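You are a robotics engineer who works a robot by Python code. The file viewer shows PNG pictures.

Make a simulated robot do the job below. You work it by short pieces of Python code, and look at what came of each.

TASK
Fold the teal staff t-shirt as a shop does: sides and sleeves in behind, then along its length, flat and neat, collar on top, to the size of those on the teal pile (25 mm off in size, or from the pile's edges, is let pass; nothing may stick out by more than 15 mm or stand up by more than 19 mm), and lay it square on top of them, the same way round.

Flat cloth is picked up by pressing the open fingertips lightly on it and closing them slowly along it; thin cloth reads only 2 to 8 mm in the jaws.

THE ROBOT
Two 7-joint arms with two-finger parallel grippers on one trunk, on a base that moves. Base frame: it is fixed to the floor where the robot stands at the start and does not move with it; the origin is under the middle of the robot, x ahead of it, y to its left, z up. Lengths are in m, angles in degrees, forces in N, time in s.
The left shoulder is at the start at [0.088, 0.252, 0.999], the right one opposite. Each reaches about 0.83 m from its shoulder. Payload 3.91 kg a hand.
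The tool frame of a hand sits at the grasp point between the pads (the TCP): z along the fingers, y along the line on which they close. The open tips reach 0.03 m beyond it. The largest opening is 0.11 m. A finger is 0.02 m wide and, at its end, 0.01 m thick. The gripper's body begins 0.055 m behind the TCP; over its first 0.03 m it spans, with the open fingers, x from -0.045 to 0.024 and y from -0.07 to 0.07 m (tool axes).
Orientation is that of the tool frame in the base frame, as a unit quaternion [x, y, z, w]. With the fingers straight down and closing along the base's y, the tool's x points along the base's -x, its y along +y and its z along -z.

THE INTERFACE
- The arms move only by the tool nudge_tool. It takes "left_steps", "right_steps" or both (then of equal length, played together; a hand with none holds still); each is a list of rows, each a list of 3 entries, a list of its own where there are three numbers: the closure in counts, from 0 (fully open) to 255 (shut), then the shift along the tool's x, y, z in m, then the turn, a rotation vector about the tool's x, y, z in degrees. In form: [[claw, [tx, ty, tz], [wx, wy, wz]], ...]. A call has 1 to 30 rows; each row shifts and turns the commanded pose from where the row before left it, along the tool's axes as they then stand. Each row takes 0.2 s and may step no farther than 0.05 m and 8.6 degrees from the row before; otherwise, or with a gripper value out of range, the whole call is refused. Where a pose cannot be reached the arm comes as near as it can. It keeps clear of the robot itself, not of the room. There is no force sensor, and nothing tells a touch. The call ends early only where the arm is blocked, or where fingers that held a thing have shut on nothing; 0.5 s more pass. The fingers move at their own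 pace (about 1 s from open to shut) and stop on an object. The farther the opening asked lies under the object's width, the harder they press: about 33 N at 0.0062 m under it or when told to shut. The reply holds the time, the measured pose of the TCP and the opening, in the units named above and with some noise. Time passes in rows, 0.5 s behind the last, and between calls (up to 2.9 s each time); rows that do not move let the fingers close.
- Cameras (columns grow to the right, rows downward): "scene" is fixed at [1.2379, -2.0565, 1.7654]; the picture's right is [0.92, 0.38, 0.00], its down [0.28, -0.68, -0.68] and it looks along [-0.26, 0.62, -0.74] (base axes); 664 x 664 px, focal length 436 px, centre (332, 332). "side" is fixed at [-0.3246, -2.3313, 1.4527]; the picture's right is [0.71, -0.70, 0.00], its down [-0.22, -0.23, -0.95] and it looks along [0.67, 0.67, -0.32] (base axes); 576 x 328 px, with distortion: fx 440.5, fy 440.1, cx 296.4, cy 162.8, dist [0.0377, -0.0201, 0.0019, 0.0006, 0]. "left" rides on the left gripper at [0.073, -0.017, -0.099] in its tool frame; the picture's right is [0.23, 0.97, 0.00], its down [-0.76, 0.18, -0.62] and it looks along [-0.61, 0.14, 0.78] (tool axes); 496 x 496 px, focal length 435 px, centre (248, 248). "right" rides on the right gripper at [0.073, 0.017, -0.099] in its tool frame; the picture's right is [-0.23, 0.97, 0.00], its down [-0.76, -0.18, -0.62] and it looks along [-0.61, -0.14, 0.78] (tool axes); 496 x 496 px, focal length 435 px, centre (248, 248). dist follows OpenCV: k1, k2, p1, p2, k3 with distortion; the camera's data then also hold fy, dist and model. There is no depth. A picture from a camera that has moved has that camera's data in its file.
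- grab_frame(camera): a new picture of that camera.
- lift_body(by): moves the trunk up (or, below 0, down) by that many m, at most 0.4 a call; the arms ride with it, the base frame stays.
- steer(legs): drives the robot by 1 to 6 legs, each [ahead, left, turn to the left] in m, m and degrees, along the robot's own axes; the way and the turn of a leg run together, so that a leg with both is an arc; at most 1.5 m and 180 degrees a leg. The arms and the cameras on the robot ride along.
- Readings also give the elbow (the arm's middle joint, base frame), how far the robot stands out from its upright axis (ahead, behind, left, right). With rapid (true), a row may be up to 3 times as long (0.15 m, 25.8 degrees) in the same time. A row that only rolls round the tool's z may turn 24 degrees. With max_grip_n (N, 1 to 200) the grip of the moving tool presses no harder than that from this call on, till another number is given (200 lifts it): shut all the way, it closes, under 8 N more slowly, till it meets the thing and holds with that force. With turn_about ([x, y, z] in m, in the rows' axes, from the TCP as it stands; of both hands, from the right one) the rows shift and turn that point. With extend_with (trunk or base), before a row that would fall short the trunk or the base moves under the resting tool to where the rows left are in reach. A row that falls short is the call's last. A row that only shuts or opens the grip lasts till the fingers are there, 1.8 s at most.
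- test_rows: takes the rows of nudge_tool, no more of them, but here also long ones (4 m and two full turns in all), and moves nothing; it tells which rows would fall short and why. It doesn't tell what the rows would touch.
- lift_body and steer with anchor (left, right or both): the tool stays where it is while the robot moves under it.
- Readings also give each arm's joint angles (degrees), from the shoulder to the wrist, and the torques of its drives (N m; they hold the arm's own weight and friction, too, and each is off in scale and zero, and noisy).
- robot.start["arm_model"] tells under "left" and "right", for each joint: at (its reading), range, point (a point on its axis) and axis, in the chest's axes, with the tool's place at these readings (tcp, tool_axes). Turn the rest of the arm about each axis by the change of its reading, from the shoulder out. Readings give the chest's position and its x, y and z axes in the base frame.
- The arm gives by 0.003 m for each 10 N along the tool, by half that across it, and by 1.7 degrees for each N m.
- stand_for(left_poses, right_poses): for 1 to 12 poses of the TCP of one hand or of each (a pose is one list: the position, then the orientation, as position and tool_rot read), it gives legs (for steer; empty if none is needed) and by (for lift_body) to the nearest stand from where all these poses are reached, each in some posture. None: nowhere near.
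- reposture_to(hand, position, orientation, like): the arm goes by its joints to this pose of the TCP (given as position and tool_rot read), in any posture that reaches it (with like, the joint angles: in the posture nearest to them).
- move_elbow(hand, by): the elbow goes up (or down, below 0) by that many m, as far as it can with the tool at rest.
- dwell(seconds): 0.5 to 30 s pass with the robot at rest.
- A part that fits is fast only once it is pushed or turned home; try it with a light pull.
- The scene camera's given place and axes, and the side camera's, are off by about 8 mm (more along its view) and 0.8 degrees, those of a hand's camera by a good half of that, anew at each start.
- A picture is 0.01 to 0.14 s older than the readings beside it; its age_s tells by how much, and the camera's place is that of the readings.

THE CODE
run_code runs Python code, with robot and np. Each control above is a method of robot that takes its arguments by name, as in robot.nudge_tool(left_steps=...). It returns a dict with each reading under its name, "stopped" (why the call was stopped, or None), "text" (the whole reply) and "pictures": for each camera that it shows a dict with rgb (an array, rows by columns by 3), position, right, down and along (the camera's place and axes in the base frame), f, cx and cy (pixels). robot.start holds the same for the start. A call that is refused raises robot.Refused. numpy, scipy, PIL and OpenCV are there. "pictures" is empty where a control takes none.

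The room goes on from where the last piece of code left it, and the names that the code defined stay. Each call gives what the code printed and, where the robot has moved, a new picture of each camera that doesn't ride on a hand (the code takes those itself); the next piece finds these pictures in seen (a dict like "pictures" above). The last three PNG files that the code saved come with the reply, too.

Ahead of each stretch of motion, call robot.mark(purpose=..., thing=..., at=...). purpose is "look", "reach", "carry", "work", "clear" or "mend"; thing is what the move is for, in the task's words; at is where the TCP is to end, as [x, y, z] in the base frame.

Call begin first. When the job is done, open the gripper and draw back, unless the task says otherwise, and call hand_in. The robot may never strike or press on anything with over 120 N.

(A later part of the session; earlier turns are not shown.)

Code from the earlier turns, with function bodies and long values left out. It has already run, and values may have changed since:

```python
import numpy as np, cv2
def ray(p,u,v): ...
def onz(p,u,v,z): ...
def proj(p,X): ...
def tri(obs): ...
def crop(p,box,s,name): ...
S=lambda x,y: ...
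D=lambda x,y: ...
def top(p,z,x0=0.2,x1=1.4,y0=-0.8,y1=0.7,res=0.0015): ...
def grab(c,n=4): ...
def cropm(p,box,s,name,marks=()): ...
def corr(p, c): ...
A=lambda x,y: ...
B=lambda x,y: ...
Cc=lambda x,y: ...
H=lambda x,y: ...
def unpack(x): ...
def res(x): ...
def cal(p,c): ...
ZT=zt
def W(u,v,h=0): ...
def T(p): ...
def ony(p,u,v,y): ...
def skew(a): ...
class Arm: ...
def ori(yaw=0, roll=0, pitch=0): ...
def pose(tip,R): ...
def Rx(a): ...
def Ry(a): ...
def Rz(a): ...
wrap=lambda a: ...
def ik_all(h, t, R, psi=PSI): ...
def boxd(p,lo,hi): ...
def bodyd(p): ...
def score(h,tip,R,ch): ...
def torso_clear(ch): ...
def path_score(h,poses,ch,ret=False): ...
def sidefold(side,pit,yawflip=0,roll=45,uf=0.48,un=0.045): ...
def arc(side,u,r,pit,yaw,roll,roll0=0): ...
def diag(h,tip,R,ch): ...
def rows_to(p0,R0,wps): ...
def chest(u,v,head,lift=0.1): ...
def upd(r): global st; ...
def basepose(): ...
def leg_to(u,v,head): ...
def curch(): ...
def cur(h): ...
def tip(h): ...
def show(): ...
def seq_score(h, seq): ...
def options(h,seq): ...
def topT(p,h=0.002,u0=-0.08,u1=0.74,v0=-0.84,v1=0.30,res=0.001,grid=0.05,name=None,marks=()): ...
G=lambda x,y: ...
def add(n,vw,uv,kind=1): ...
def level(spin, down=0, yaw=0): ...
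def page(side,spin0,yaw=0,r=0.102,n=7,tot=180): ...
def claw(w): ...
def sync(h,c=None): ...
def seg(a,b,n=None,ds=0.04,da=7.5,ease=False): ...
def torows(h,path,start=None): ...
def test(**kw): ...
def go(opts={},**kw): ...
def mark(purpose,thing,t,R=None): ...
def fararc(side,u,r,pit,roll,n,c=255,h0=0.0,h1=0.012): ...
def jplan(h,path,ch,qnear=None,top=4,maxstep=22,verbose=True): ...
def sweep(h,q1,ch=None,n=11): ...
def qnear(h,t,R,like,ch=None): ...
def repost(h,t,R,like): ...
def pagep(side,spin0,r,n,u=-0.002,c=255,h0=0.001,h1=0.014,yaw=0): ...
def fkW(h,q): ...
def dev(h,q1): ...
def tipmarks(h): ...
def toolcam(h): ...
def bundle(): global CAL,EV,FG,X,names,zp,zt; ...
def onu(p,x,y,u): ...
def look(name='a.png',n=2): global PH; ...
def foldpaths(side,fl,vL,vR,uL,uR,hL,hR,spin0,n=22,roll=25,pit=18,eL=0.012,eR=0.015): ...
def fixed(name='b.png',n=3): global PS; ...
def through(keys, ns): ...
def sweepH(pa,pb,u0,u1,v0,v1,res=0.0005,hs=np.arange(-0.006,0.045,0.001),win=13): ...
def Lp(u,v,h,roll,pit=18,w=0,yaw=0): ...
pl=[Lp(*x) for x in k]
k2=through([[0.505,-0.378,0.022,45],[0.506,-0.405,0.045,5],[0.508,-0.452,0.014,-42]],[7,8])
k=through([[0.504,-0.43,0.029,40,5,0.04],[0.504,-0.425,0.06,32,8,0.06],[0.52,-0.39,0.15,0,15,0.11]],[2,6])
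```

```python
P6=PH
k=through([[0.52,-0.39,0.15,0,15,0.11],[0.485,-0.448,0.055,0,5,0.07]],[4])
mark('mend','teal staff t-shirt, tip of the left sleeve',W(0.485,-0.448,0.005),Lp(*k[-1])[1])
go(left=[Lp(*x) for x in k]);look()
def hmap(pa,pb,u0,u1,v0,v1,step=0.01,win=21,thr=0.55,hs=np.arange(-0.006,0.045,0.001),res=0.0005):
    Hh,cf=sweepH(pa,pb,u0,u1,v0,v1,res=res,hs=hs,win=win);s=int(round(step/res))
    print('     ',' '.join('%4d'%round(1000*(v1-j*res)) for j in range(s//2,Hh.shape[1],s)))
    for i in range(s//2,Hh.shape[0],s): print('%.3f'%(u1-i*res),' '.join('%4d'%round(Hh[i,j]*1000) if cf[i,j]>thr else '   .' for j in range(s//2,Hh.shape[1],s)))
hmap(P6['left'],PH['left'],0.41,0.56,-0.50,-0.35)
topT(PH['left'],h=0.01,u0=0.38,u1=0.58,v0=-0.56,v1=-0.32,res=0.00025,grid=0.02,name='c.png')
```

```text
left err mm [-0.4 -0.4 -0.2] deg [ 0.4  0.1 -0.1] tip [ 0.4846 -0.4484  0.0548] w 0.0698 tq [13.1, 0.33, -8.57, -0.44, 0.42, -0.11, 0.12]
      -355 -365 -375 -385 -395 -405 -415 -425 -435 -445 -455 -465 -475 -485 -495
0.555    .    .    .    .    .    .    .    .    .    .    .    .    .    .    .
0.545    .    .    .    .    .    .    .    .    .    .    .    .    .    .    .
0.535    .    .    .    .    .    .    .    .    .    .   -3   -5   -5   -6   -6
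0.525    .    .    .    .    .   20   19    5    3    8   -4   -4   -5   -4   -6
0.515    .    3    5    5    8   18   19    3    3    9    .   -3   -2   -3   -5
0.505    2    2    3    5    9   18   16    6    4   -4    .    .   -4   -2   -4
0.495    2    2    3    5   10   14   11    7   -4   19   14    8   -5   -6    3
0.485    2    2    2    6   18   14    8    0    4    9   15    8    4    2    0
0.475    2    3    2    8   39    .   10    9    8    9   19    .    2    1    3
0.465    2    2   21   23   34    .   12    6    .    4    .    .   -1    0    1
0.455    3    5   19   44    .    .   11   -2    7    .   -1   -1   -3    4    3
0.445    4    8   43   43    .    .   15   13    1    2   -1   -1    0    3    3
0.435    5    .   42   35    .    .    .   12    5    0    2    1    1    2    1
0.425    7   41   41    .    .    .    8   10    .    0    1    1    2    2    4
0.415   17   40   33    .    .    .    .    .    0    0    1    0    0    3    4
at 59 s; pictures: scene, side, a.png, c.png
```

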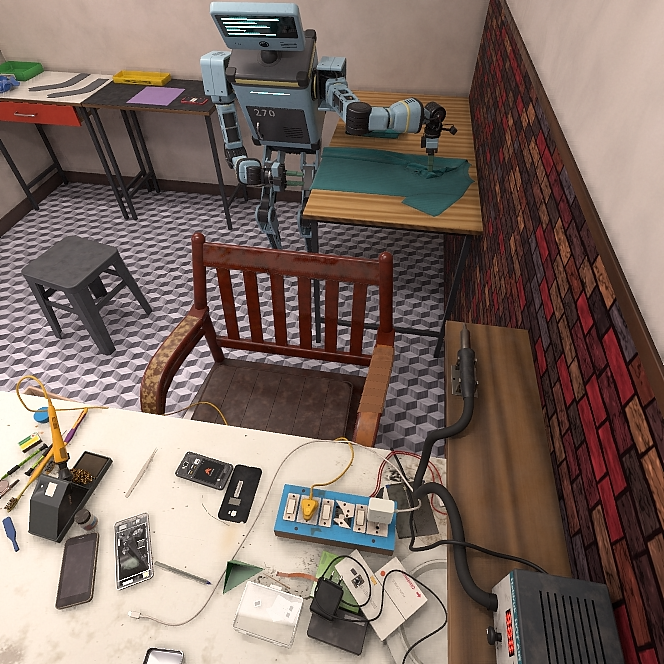

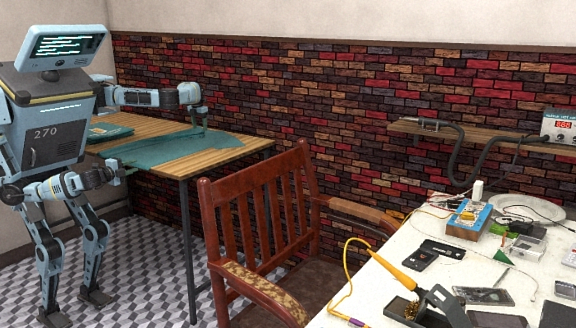

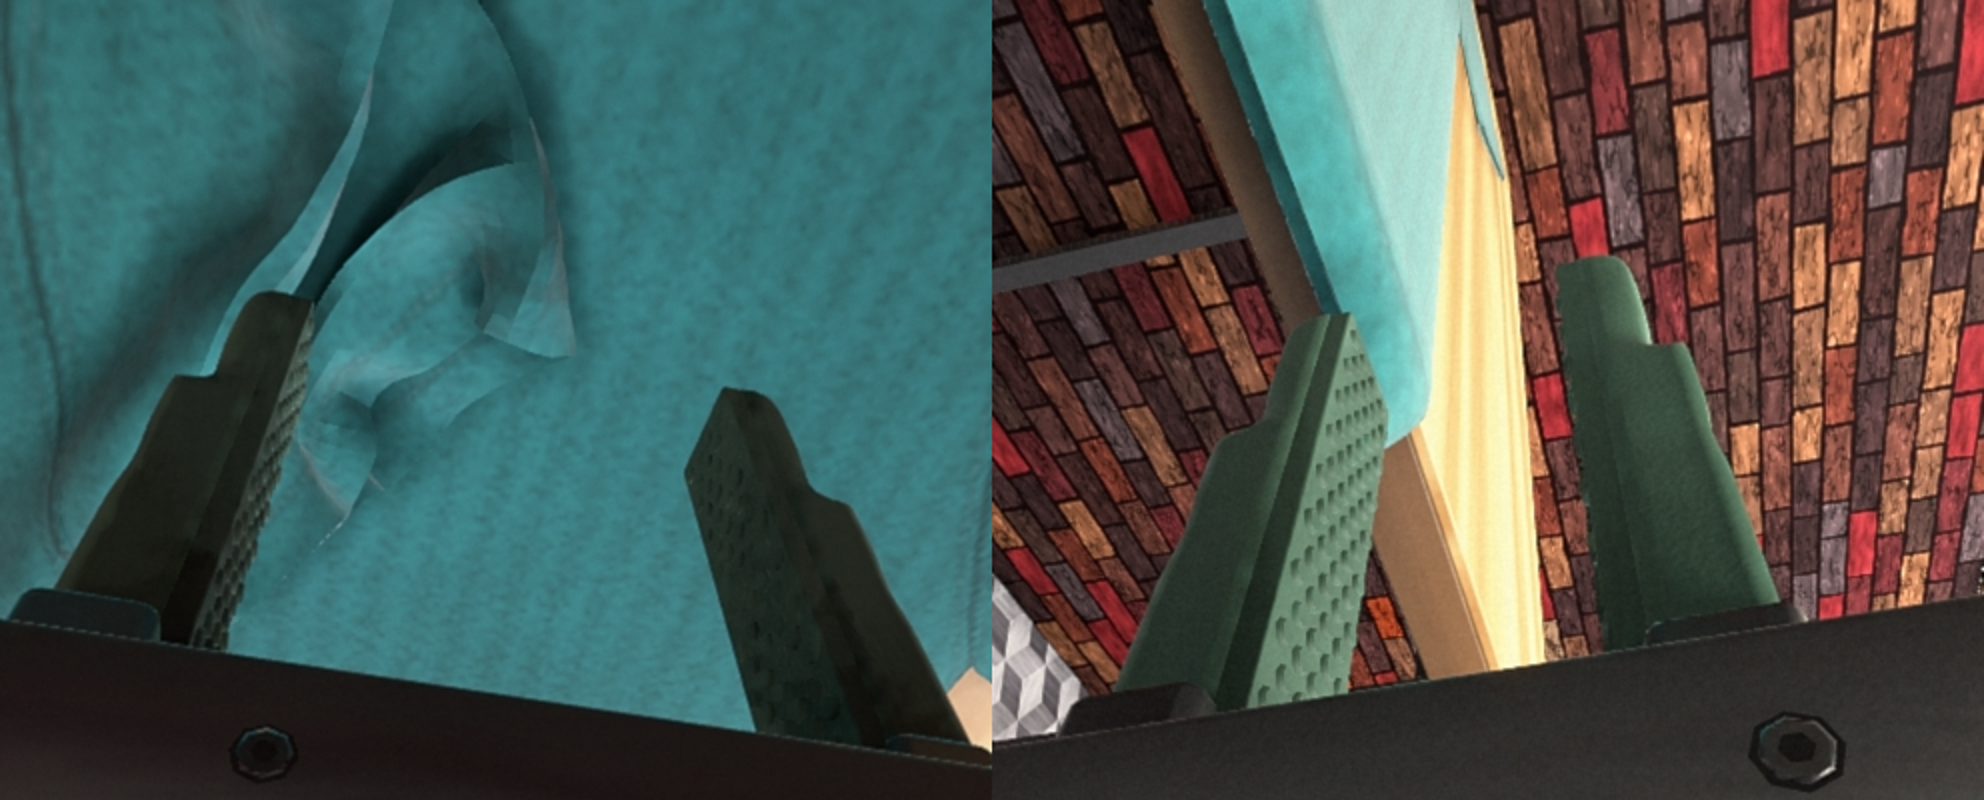

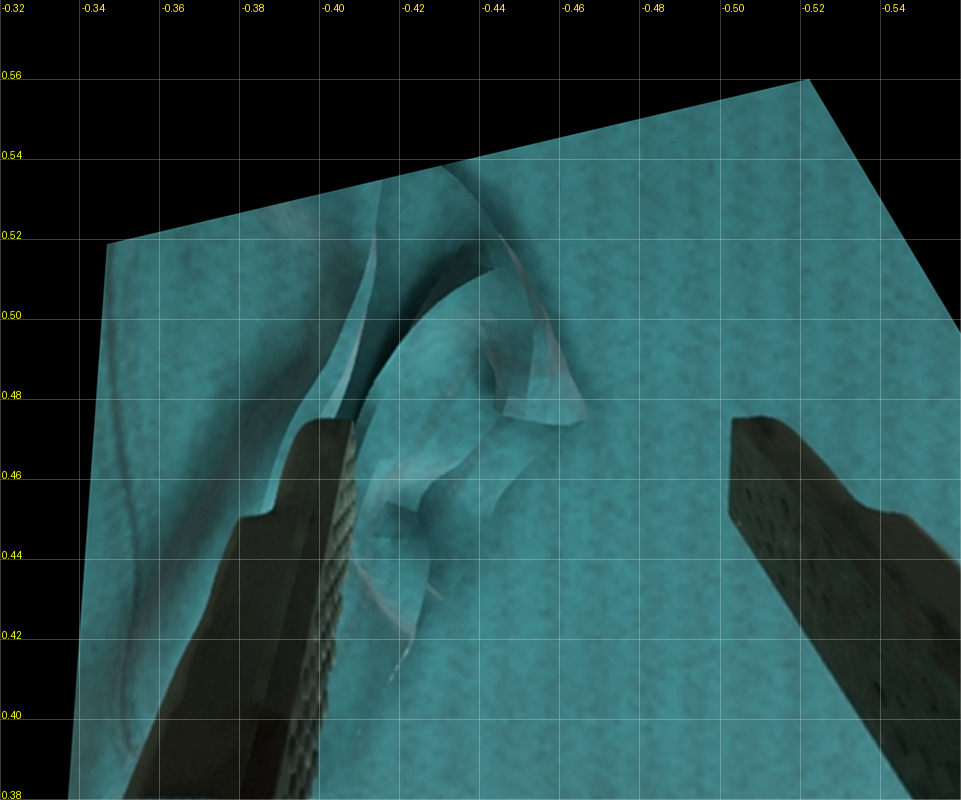

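```python
k=through([[0.485,-0.448,0.055,0,5,0.07],[0.486,-0.455,0.025,0,3,0.04],[0.486,-0.455,0.007,0,3,0.04]],[3,3])
pl=[Lp(*x) for x in k]+[Lp(0.486,-0.455,0.007,0,3,w) for w in (0.032,0.024,0.016,0,0)]
pl+=[Lp(0.49,-0.45,0.02,0,3,0,yaw=3),Lp(0.495,-0.44,0.04,0,3,0,yaw=8)]
go(left=pl);look();fixed()
```

```text
left err mm [-0.3  0.1  0.1] deg [-0.1  0.  -0.3] tip [ 0.4947 -0.4399  0.0401] w 0.0028 tq [12.55, 0.25, -8.43, -1.19, 0.27, -0.03, 0.12]
at 68 s; pictures: scene, side, a.png, b.png
```

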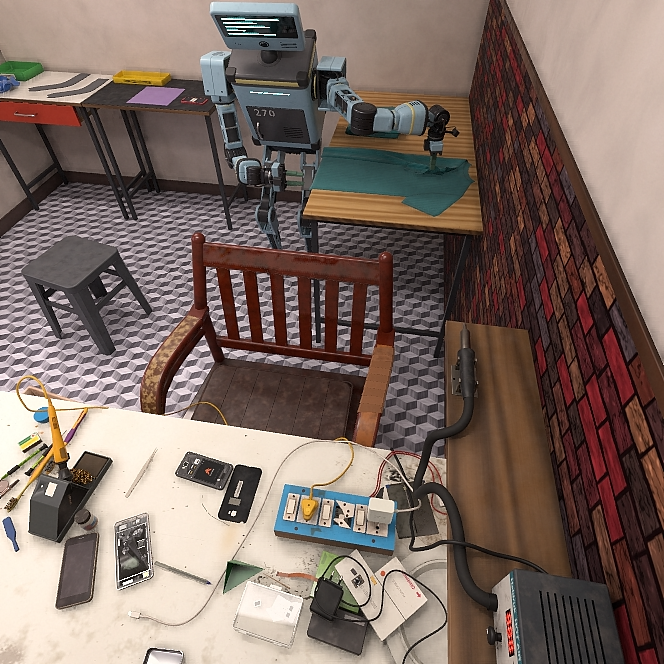

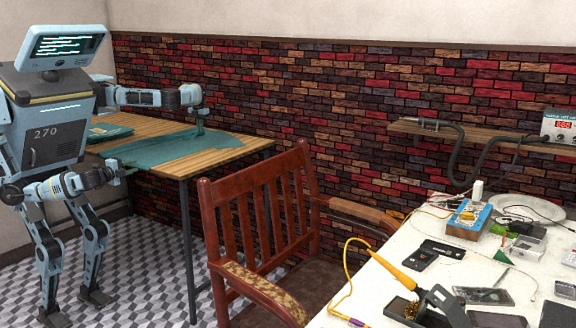

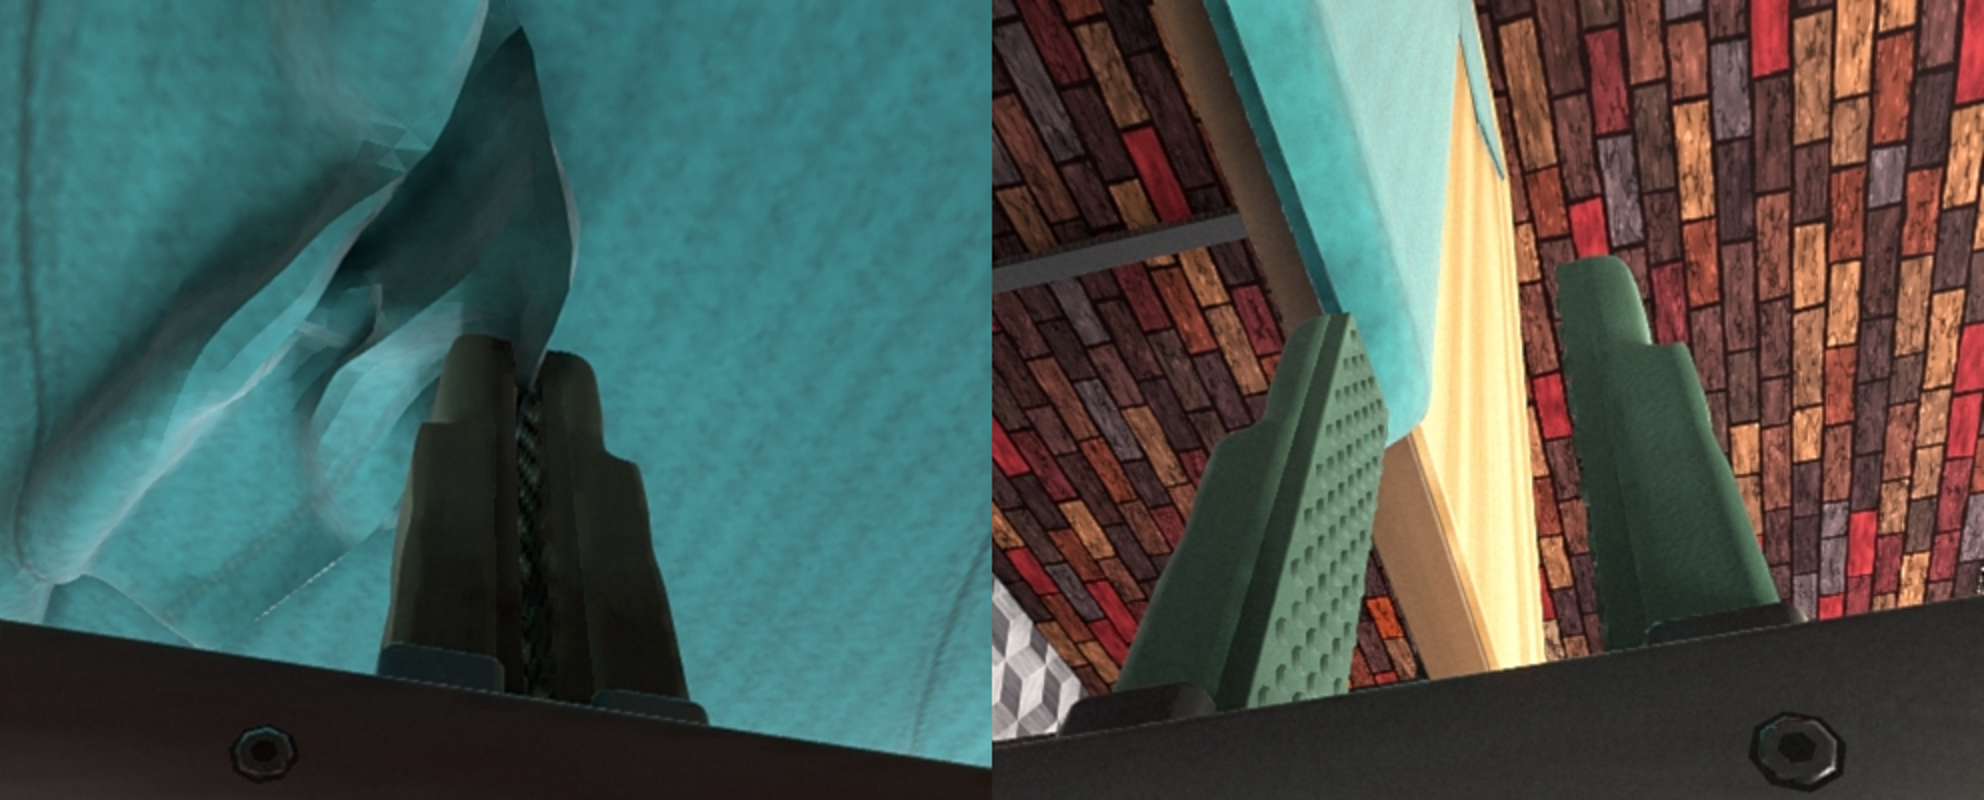

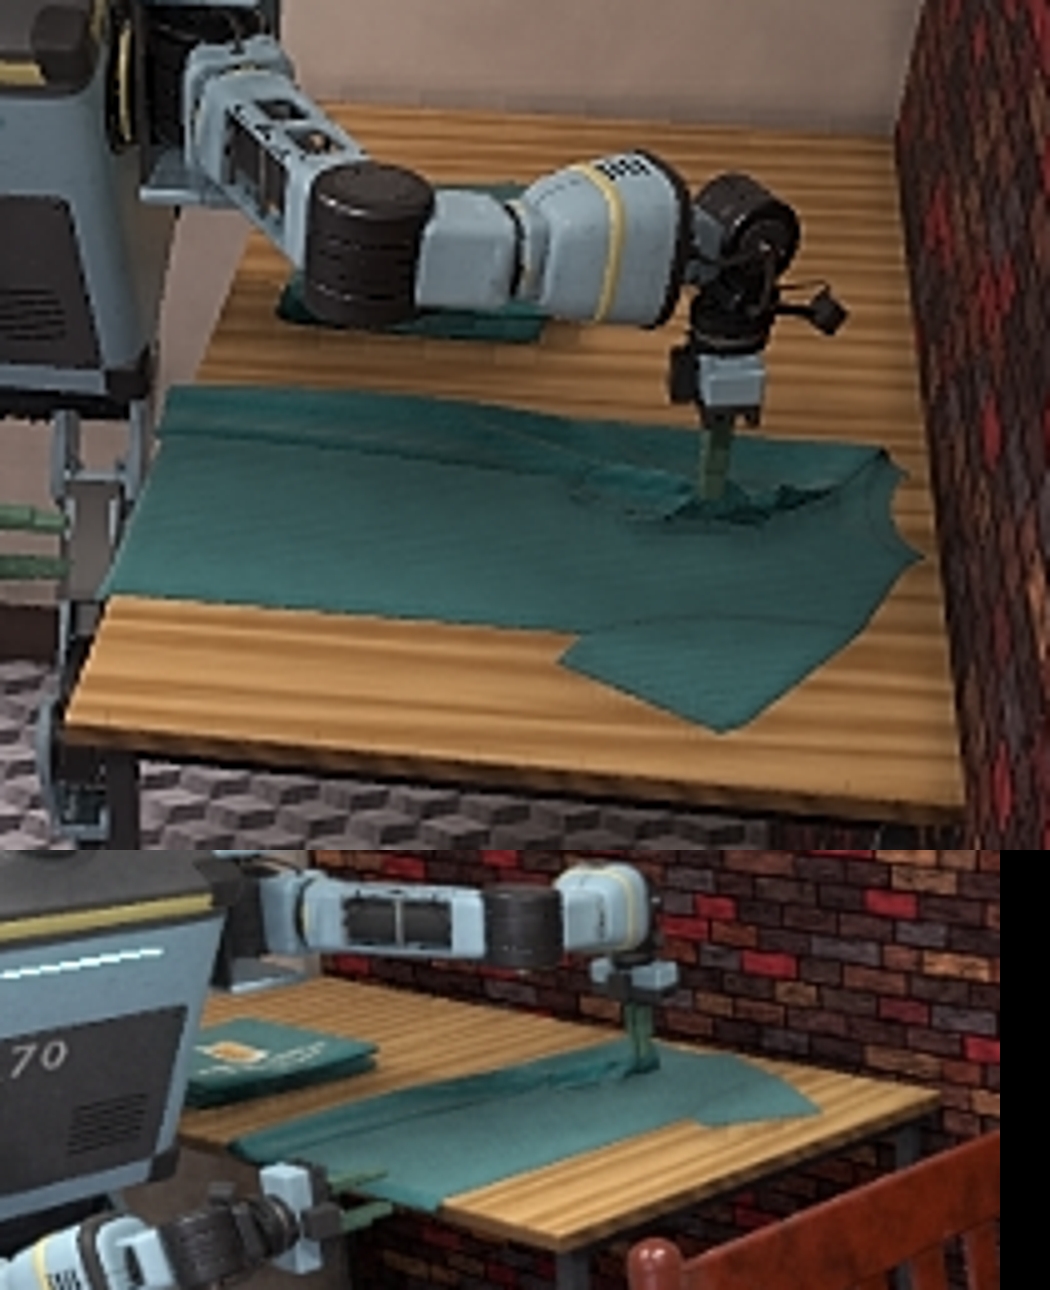

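```python
def Lk(u,v,h,roll,pit,yaw): return Lp(u,v,h,roll,pit,0,yaw)
k=through([[0.495,-0.44,0.04,0,3,8],[0.505,-0.385,0.135,0,5,15],[0.512,-0.29,0.195,0,8,20],[0.514,-0.218,0.203,0,8,20]],[5,5,4])
pl=[Lk(*x) for x in k]
k2=through([[0.514,-0.218,0.203,0,8,20],[0.515,-0.33,0.115,-15,8,20],[0.516,-0.425,0.035,-35,8,20],[0.516,-0.452,0.016,-40,8,20]],[6,6,3])
test(left=pl+[Lk(*x) for x in k2])
go(left=pl);look();fixed()
```

```text
every row is in reach
left err mm [-1.1 -0.5  0.9] deg [ 0.2 -0.1  0.3] tip [ 0.5129 -0.2185  0.2039] w 0.0028 tq [3.82, -5.1, -7.79, -2.72, 0.49, -0.32, 0.23]
at 72 s; pictures: scene, side, a.png, b.png
```

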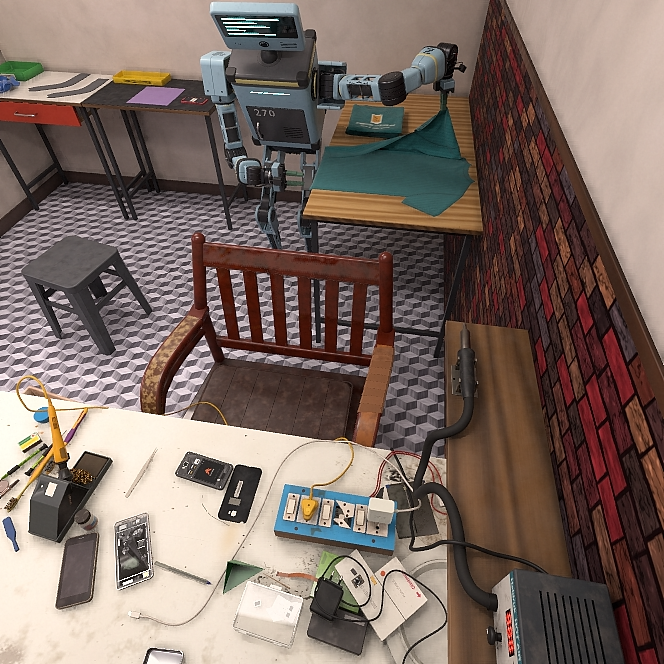

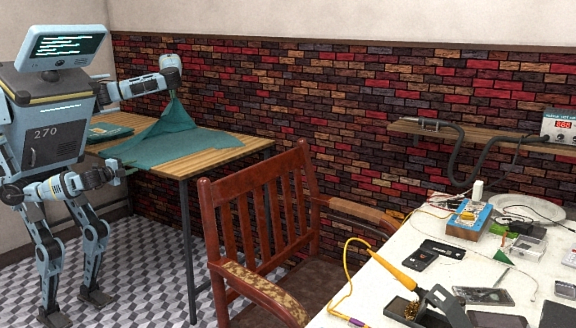

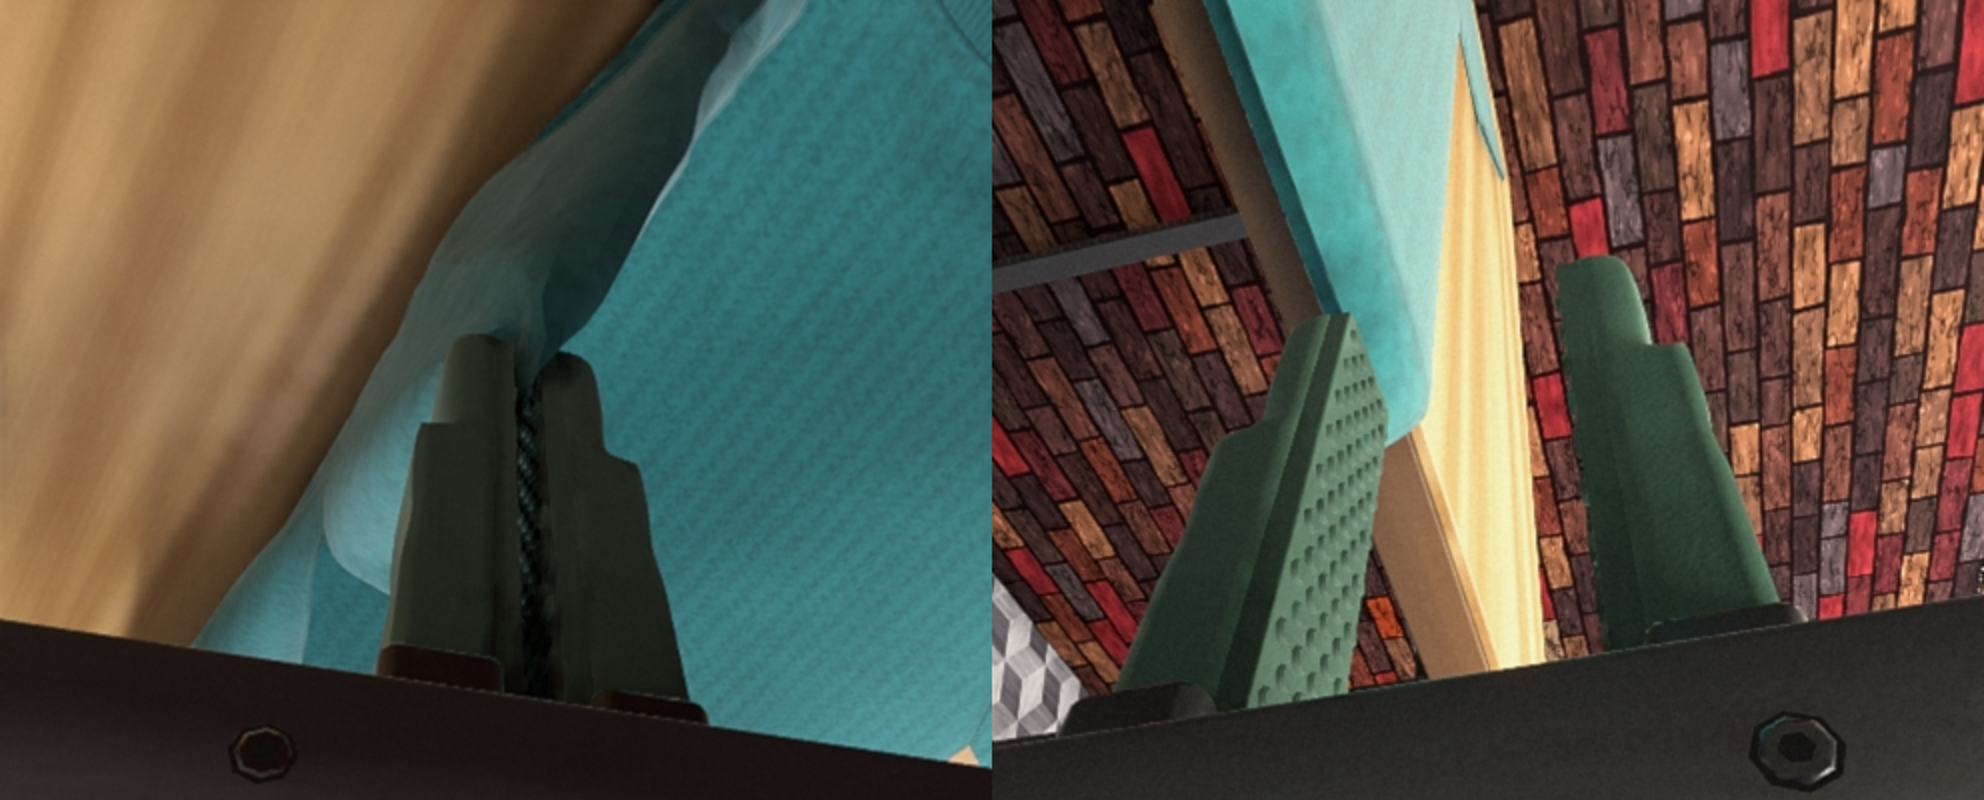

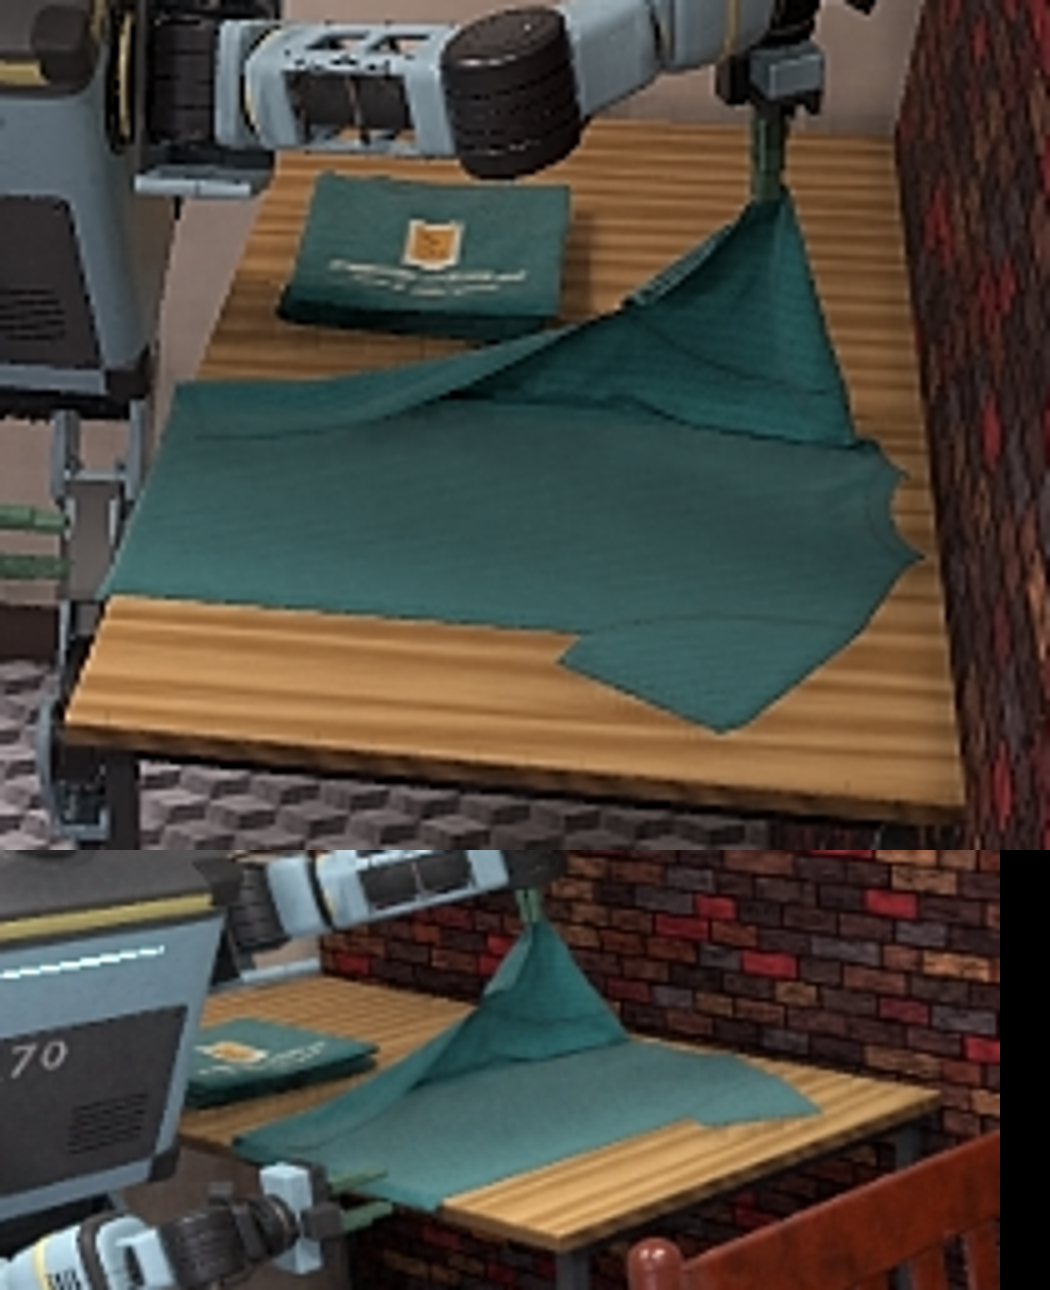

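```python
for xy in ((660,0),(540,130),(470,195),(400,340),(280,530),(195,640)): print(xy,[T(onz(PH['left'],*H(*xy),ZT+h)).round(3) for h in (0.01,0.04)])
k2=through([[0.514,-0.218,0.203,0,8,20],[0.515,-0.33,0.118,-15,8,20],[0.516,-0.415,0.045,-33,8,20],[0.516,-0.44,0.022,-40,8,20]],[6,6,3])
go(left=[Lk(*x) for x in k2]);look();fixed()
topT(PS['scene'],h=0.0,v0=-0.55,v1=-0.1,u0=-0.05,u1=0.7).resize((675,1125)).save('c.png')
```

```text
(660, 0) [array([ 0.591, -0.237,  0.01 ]), array([ 0.588, -0.232,  0.04 ])]
(540, 130) [array([ 0.536, -0.226,  0.01 ]), array([ 0.538, -0.222,  0.04 ])]
(470, 195) [array([ 0.503, -0.217,  0.01 ]), array([ 0.509, -0.213,  0.04 ])]
(400, 340) [array([ 0.441, -0.223,  0.01 ]), array([ 0.451, -0.219,  0.04 ])]
(280, 530) [array([ 0.333, -0.222,  0.01 ]), array([ 0.353, -0.218,  0.04 ])]
(195, 640) [array([ 0.253, -0.214,  0.01 ]), array([ 0.281, -0.211,  0.04 ])]
left err mm [-0.2 -0.7 -0. ] deg [ 0.2 -0.2 -0.1] tip [ 0.5158 -0.4407  0.022 ] w 0.0028 tq [13.49, 4.54, -6.09, 1.41, -0.43, 0.07, 0.13]
at 77 s; pictures: scene, side, a.png, b.png, c.png
```

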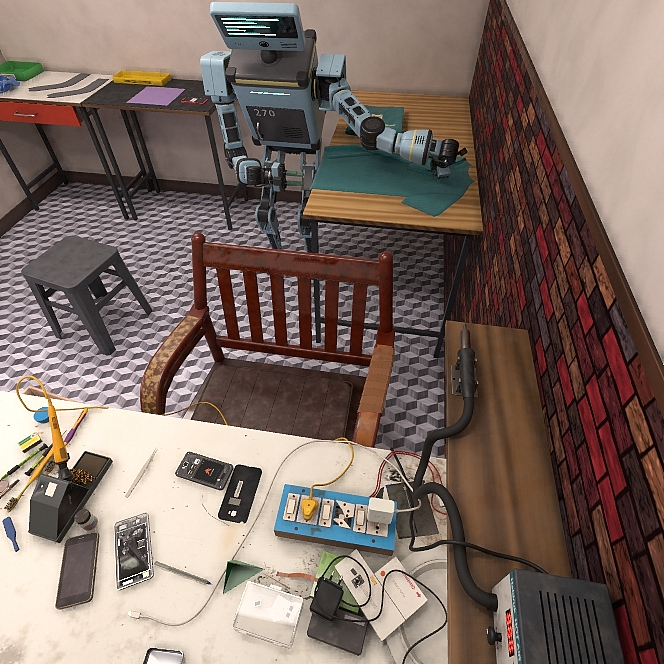

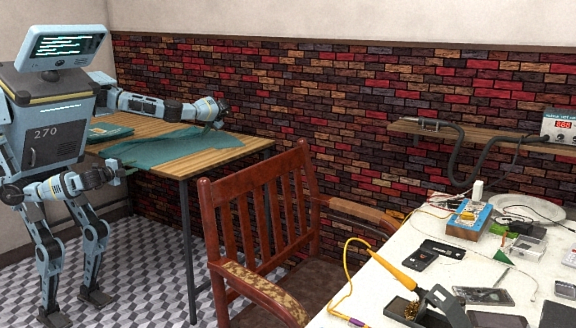

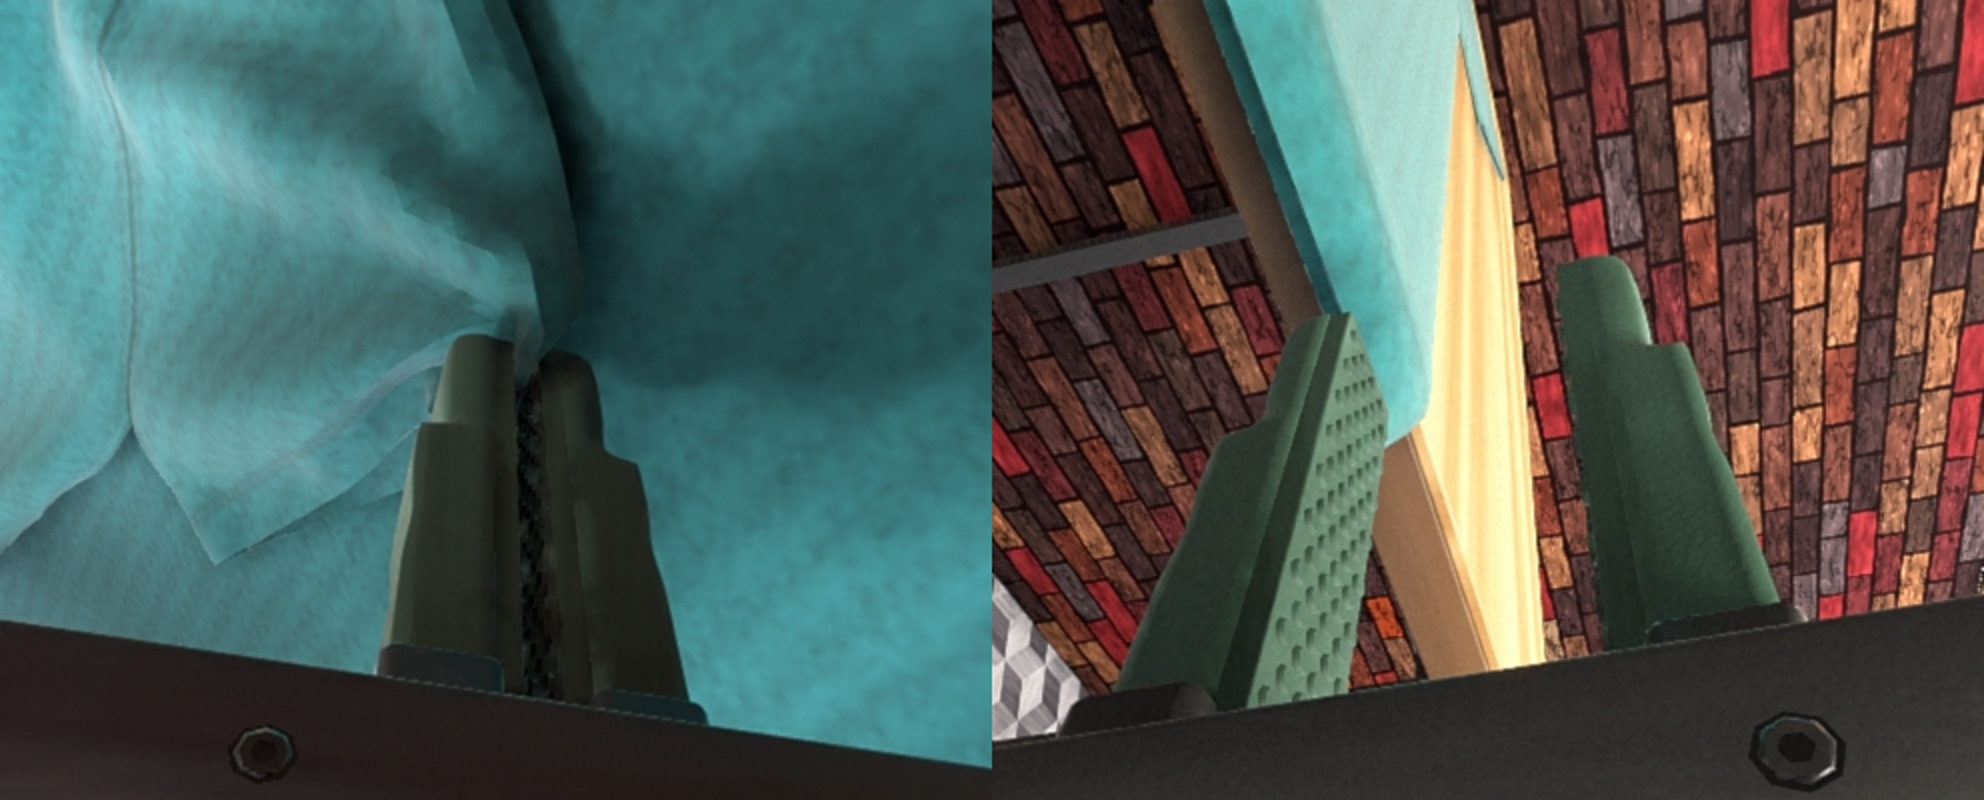

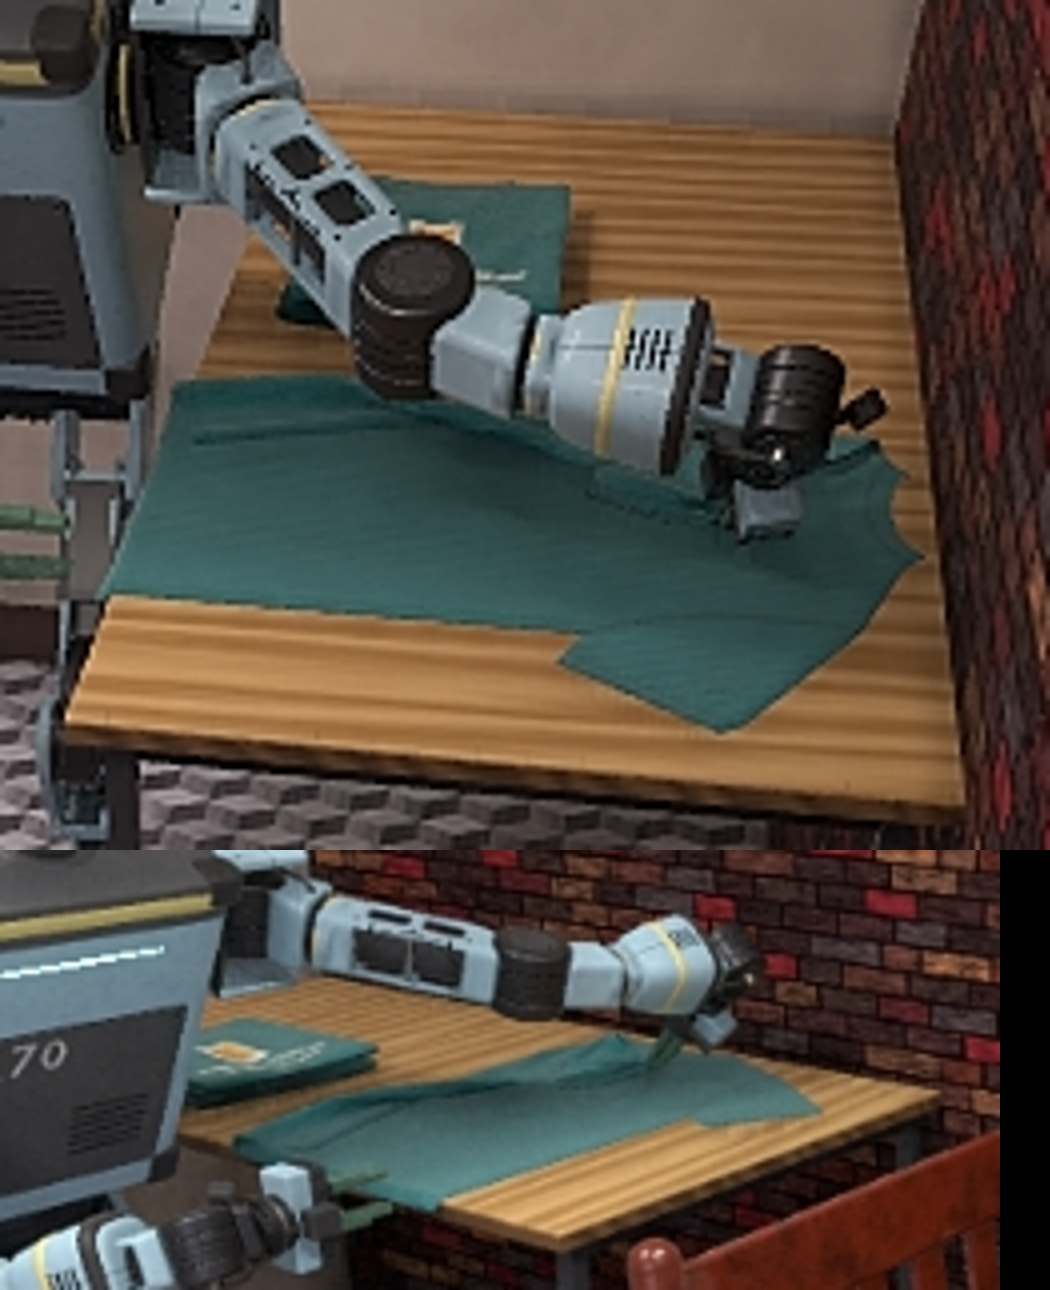

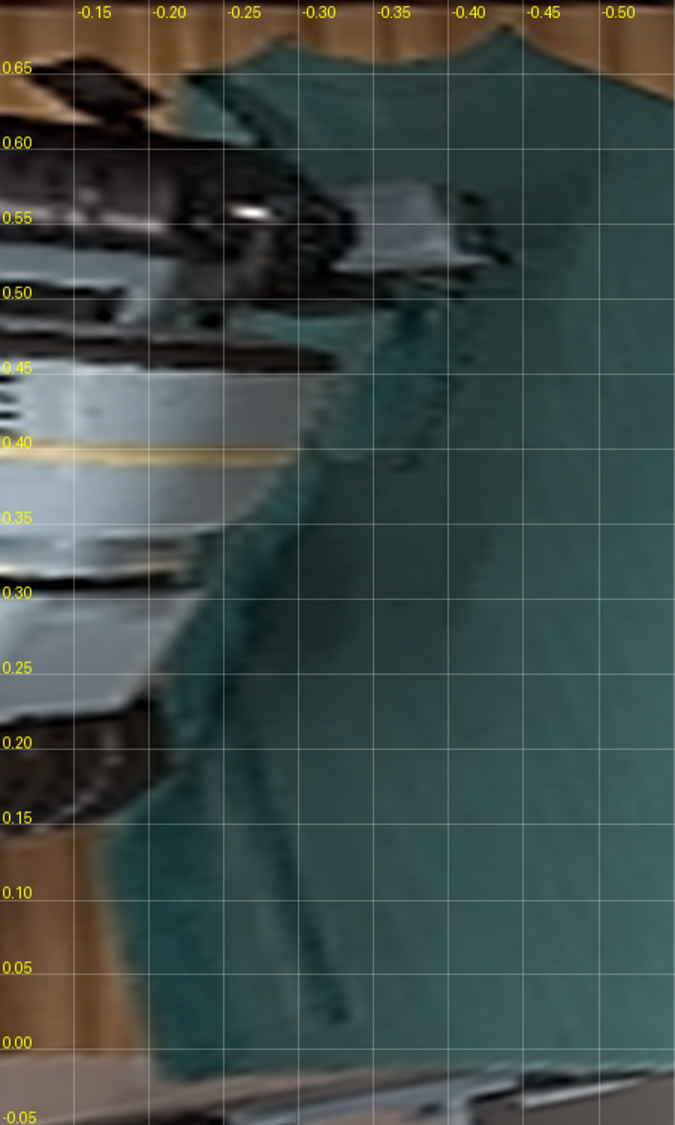

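```python
for nm,xy in dict(seam0=(100,55),seam1=(130,180),seam2=(133,330),pit=(132,428),low=(217,565),edge=(0,553),top=(575,230),top2=(510,0)).items(): print(nm,[T(onz(PH['left'],*H(*xy),ZT+h)).round(3) for h in (0.006,0.015,0.025)])
cropm(cal(grab('scene',8),'scene'),(310,130,420,185),14,'a.png')
cropm(cal(grab('side',8),'side'),(90,115,220,170),12,'b.png')
```

```text
seam0 [array([ 0.482, -0.287,  0.006]), array([ 0.489, -0.3  ,  0.015]), array([ 0.497, -0.315,  0.025])]
seam1 [array([ 0.461, -0.31 ,  0.006]), array([ 0.47 , -0.322,  0.015]), array([ 0.48 , -0.335,  0.025])]
seam2 [array([ 0.423, -0.327,  0.006]), array([ 0.435, -0.338,  0.015]), array([ 0.447, -0.349,  0.025])]
pit [array([ 0.394, -0.338,  0.006]), array([ 0.407, -0.348,  0.015]), array([ 0.422, -0.359,  0.025])]
low [array([ 0.387, -0.388,  0.006]), array([ 0.4  , -0.395,  0.015]), array([ 0.416, -0.402,  0.025])]
edge [array([ 0.269, -0.29 ,  0.006]), array([ 0.29 , -0.304,  0.015]), array([ 0.314, -0.318,  0.025])]
top [array([ 0.538, -0.426,  0.006]), array([ 0.541, -0.43 ,  0.015]), array([ 0.546, -0.435,  0.025])]
top2 [array([ 0.559, -0.392,  0.006]), array([ 0.561, -0.398,  0.015]), array([ 0.564, -0.405,  0.025])]
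at 77 s; pictures: a.png, b.png
```

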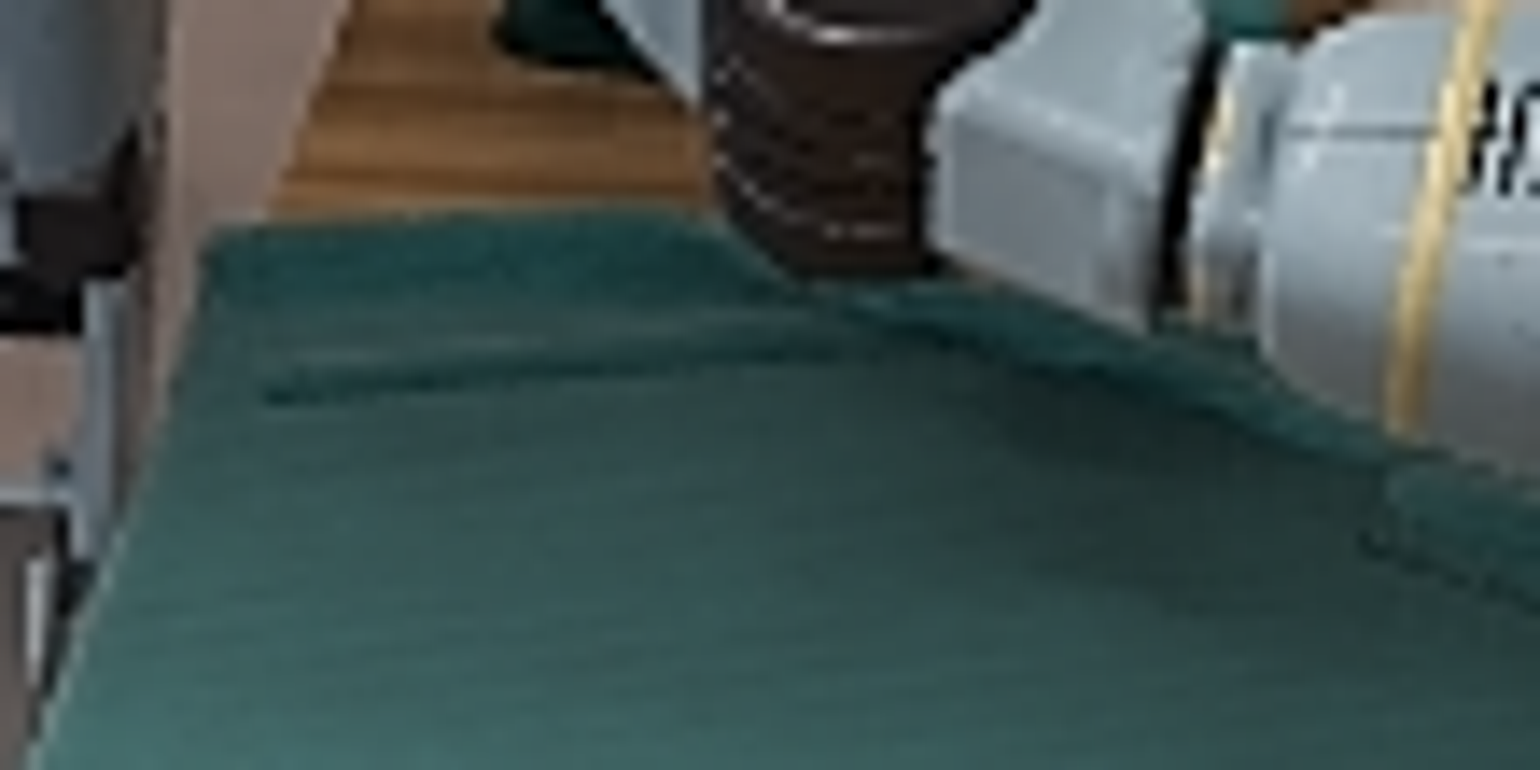

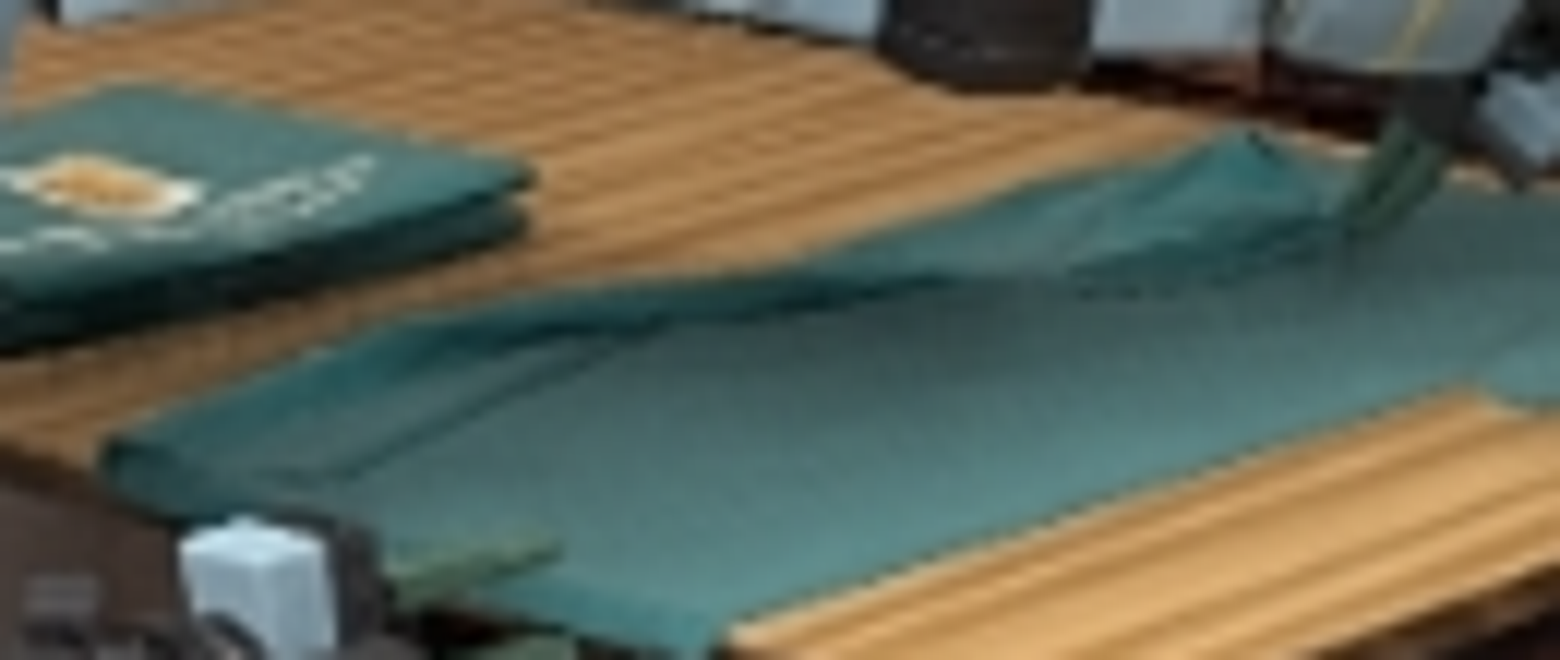

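```python
k2=through([[0.516,-0.44,0.022,-40,8,20],[0.513,-0.456,0.012,-40,8,20]],[3])
go(left=[Lk(*x) for x in k2]);look();fixed()
for nm,xy in dict(pit=(132,428)).items(): pass
```

```text
left err mm [-0.3  0.  -0.2] deg [ 0.2 -0.2 -0.1] tip [ 0.5127 -0.456   0.0118] w 0.0028 tq [14.22, 4.78, -5.64, 1.21, -0.26, 0.1, 0.13]
at 78 s; pictures: scene, side, a.png, b.png
```

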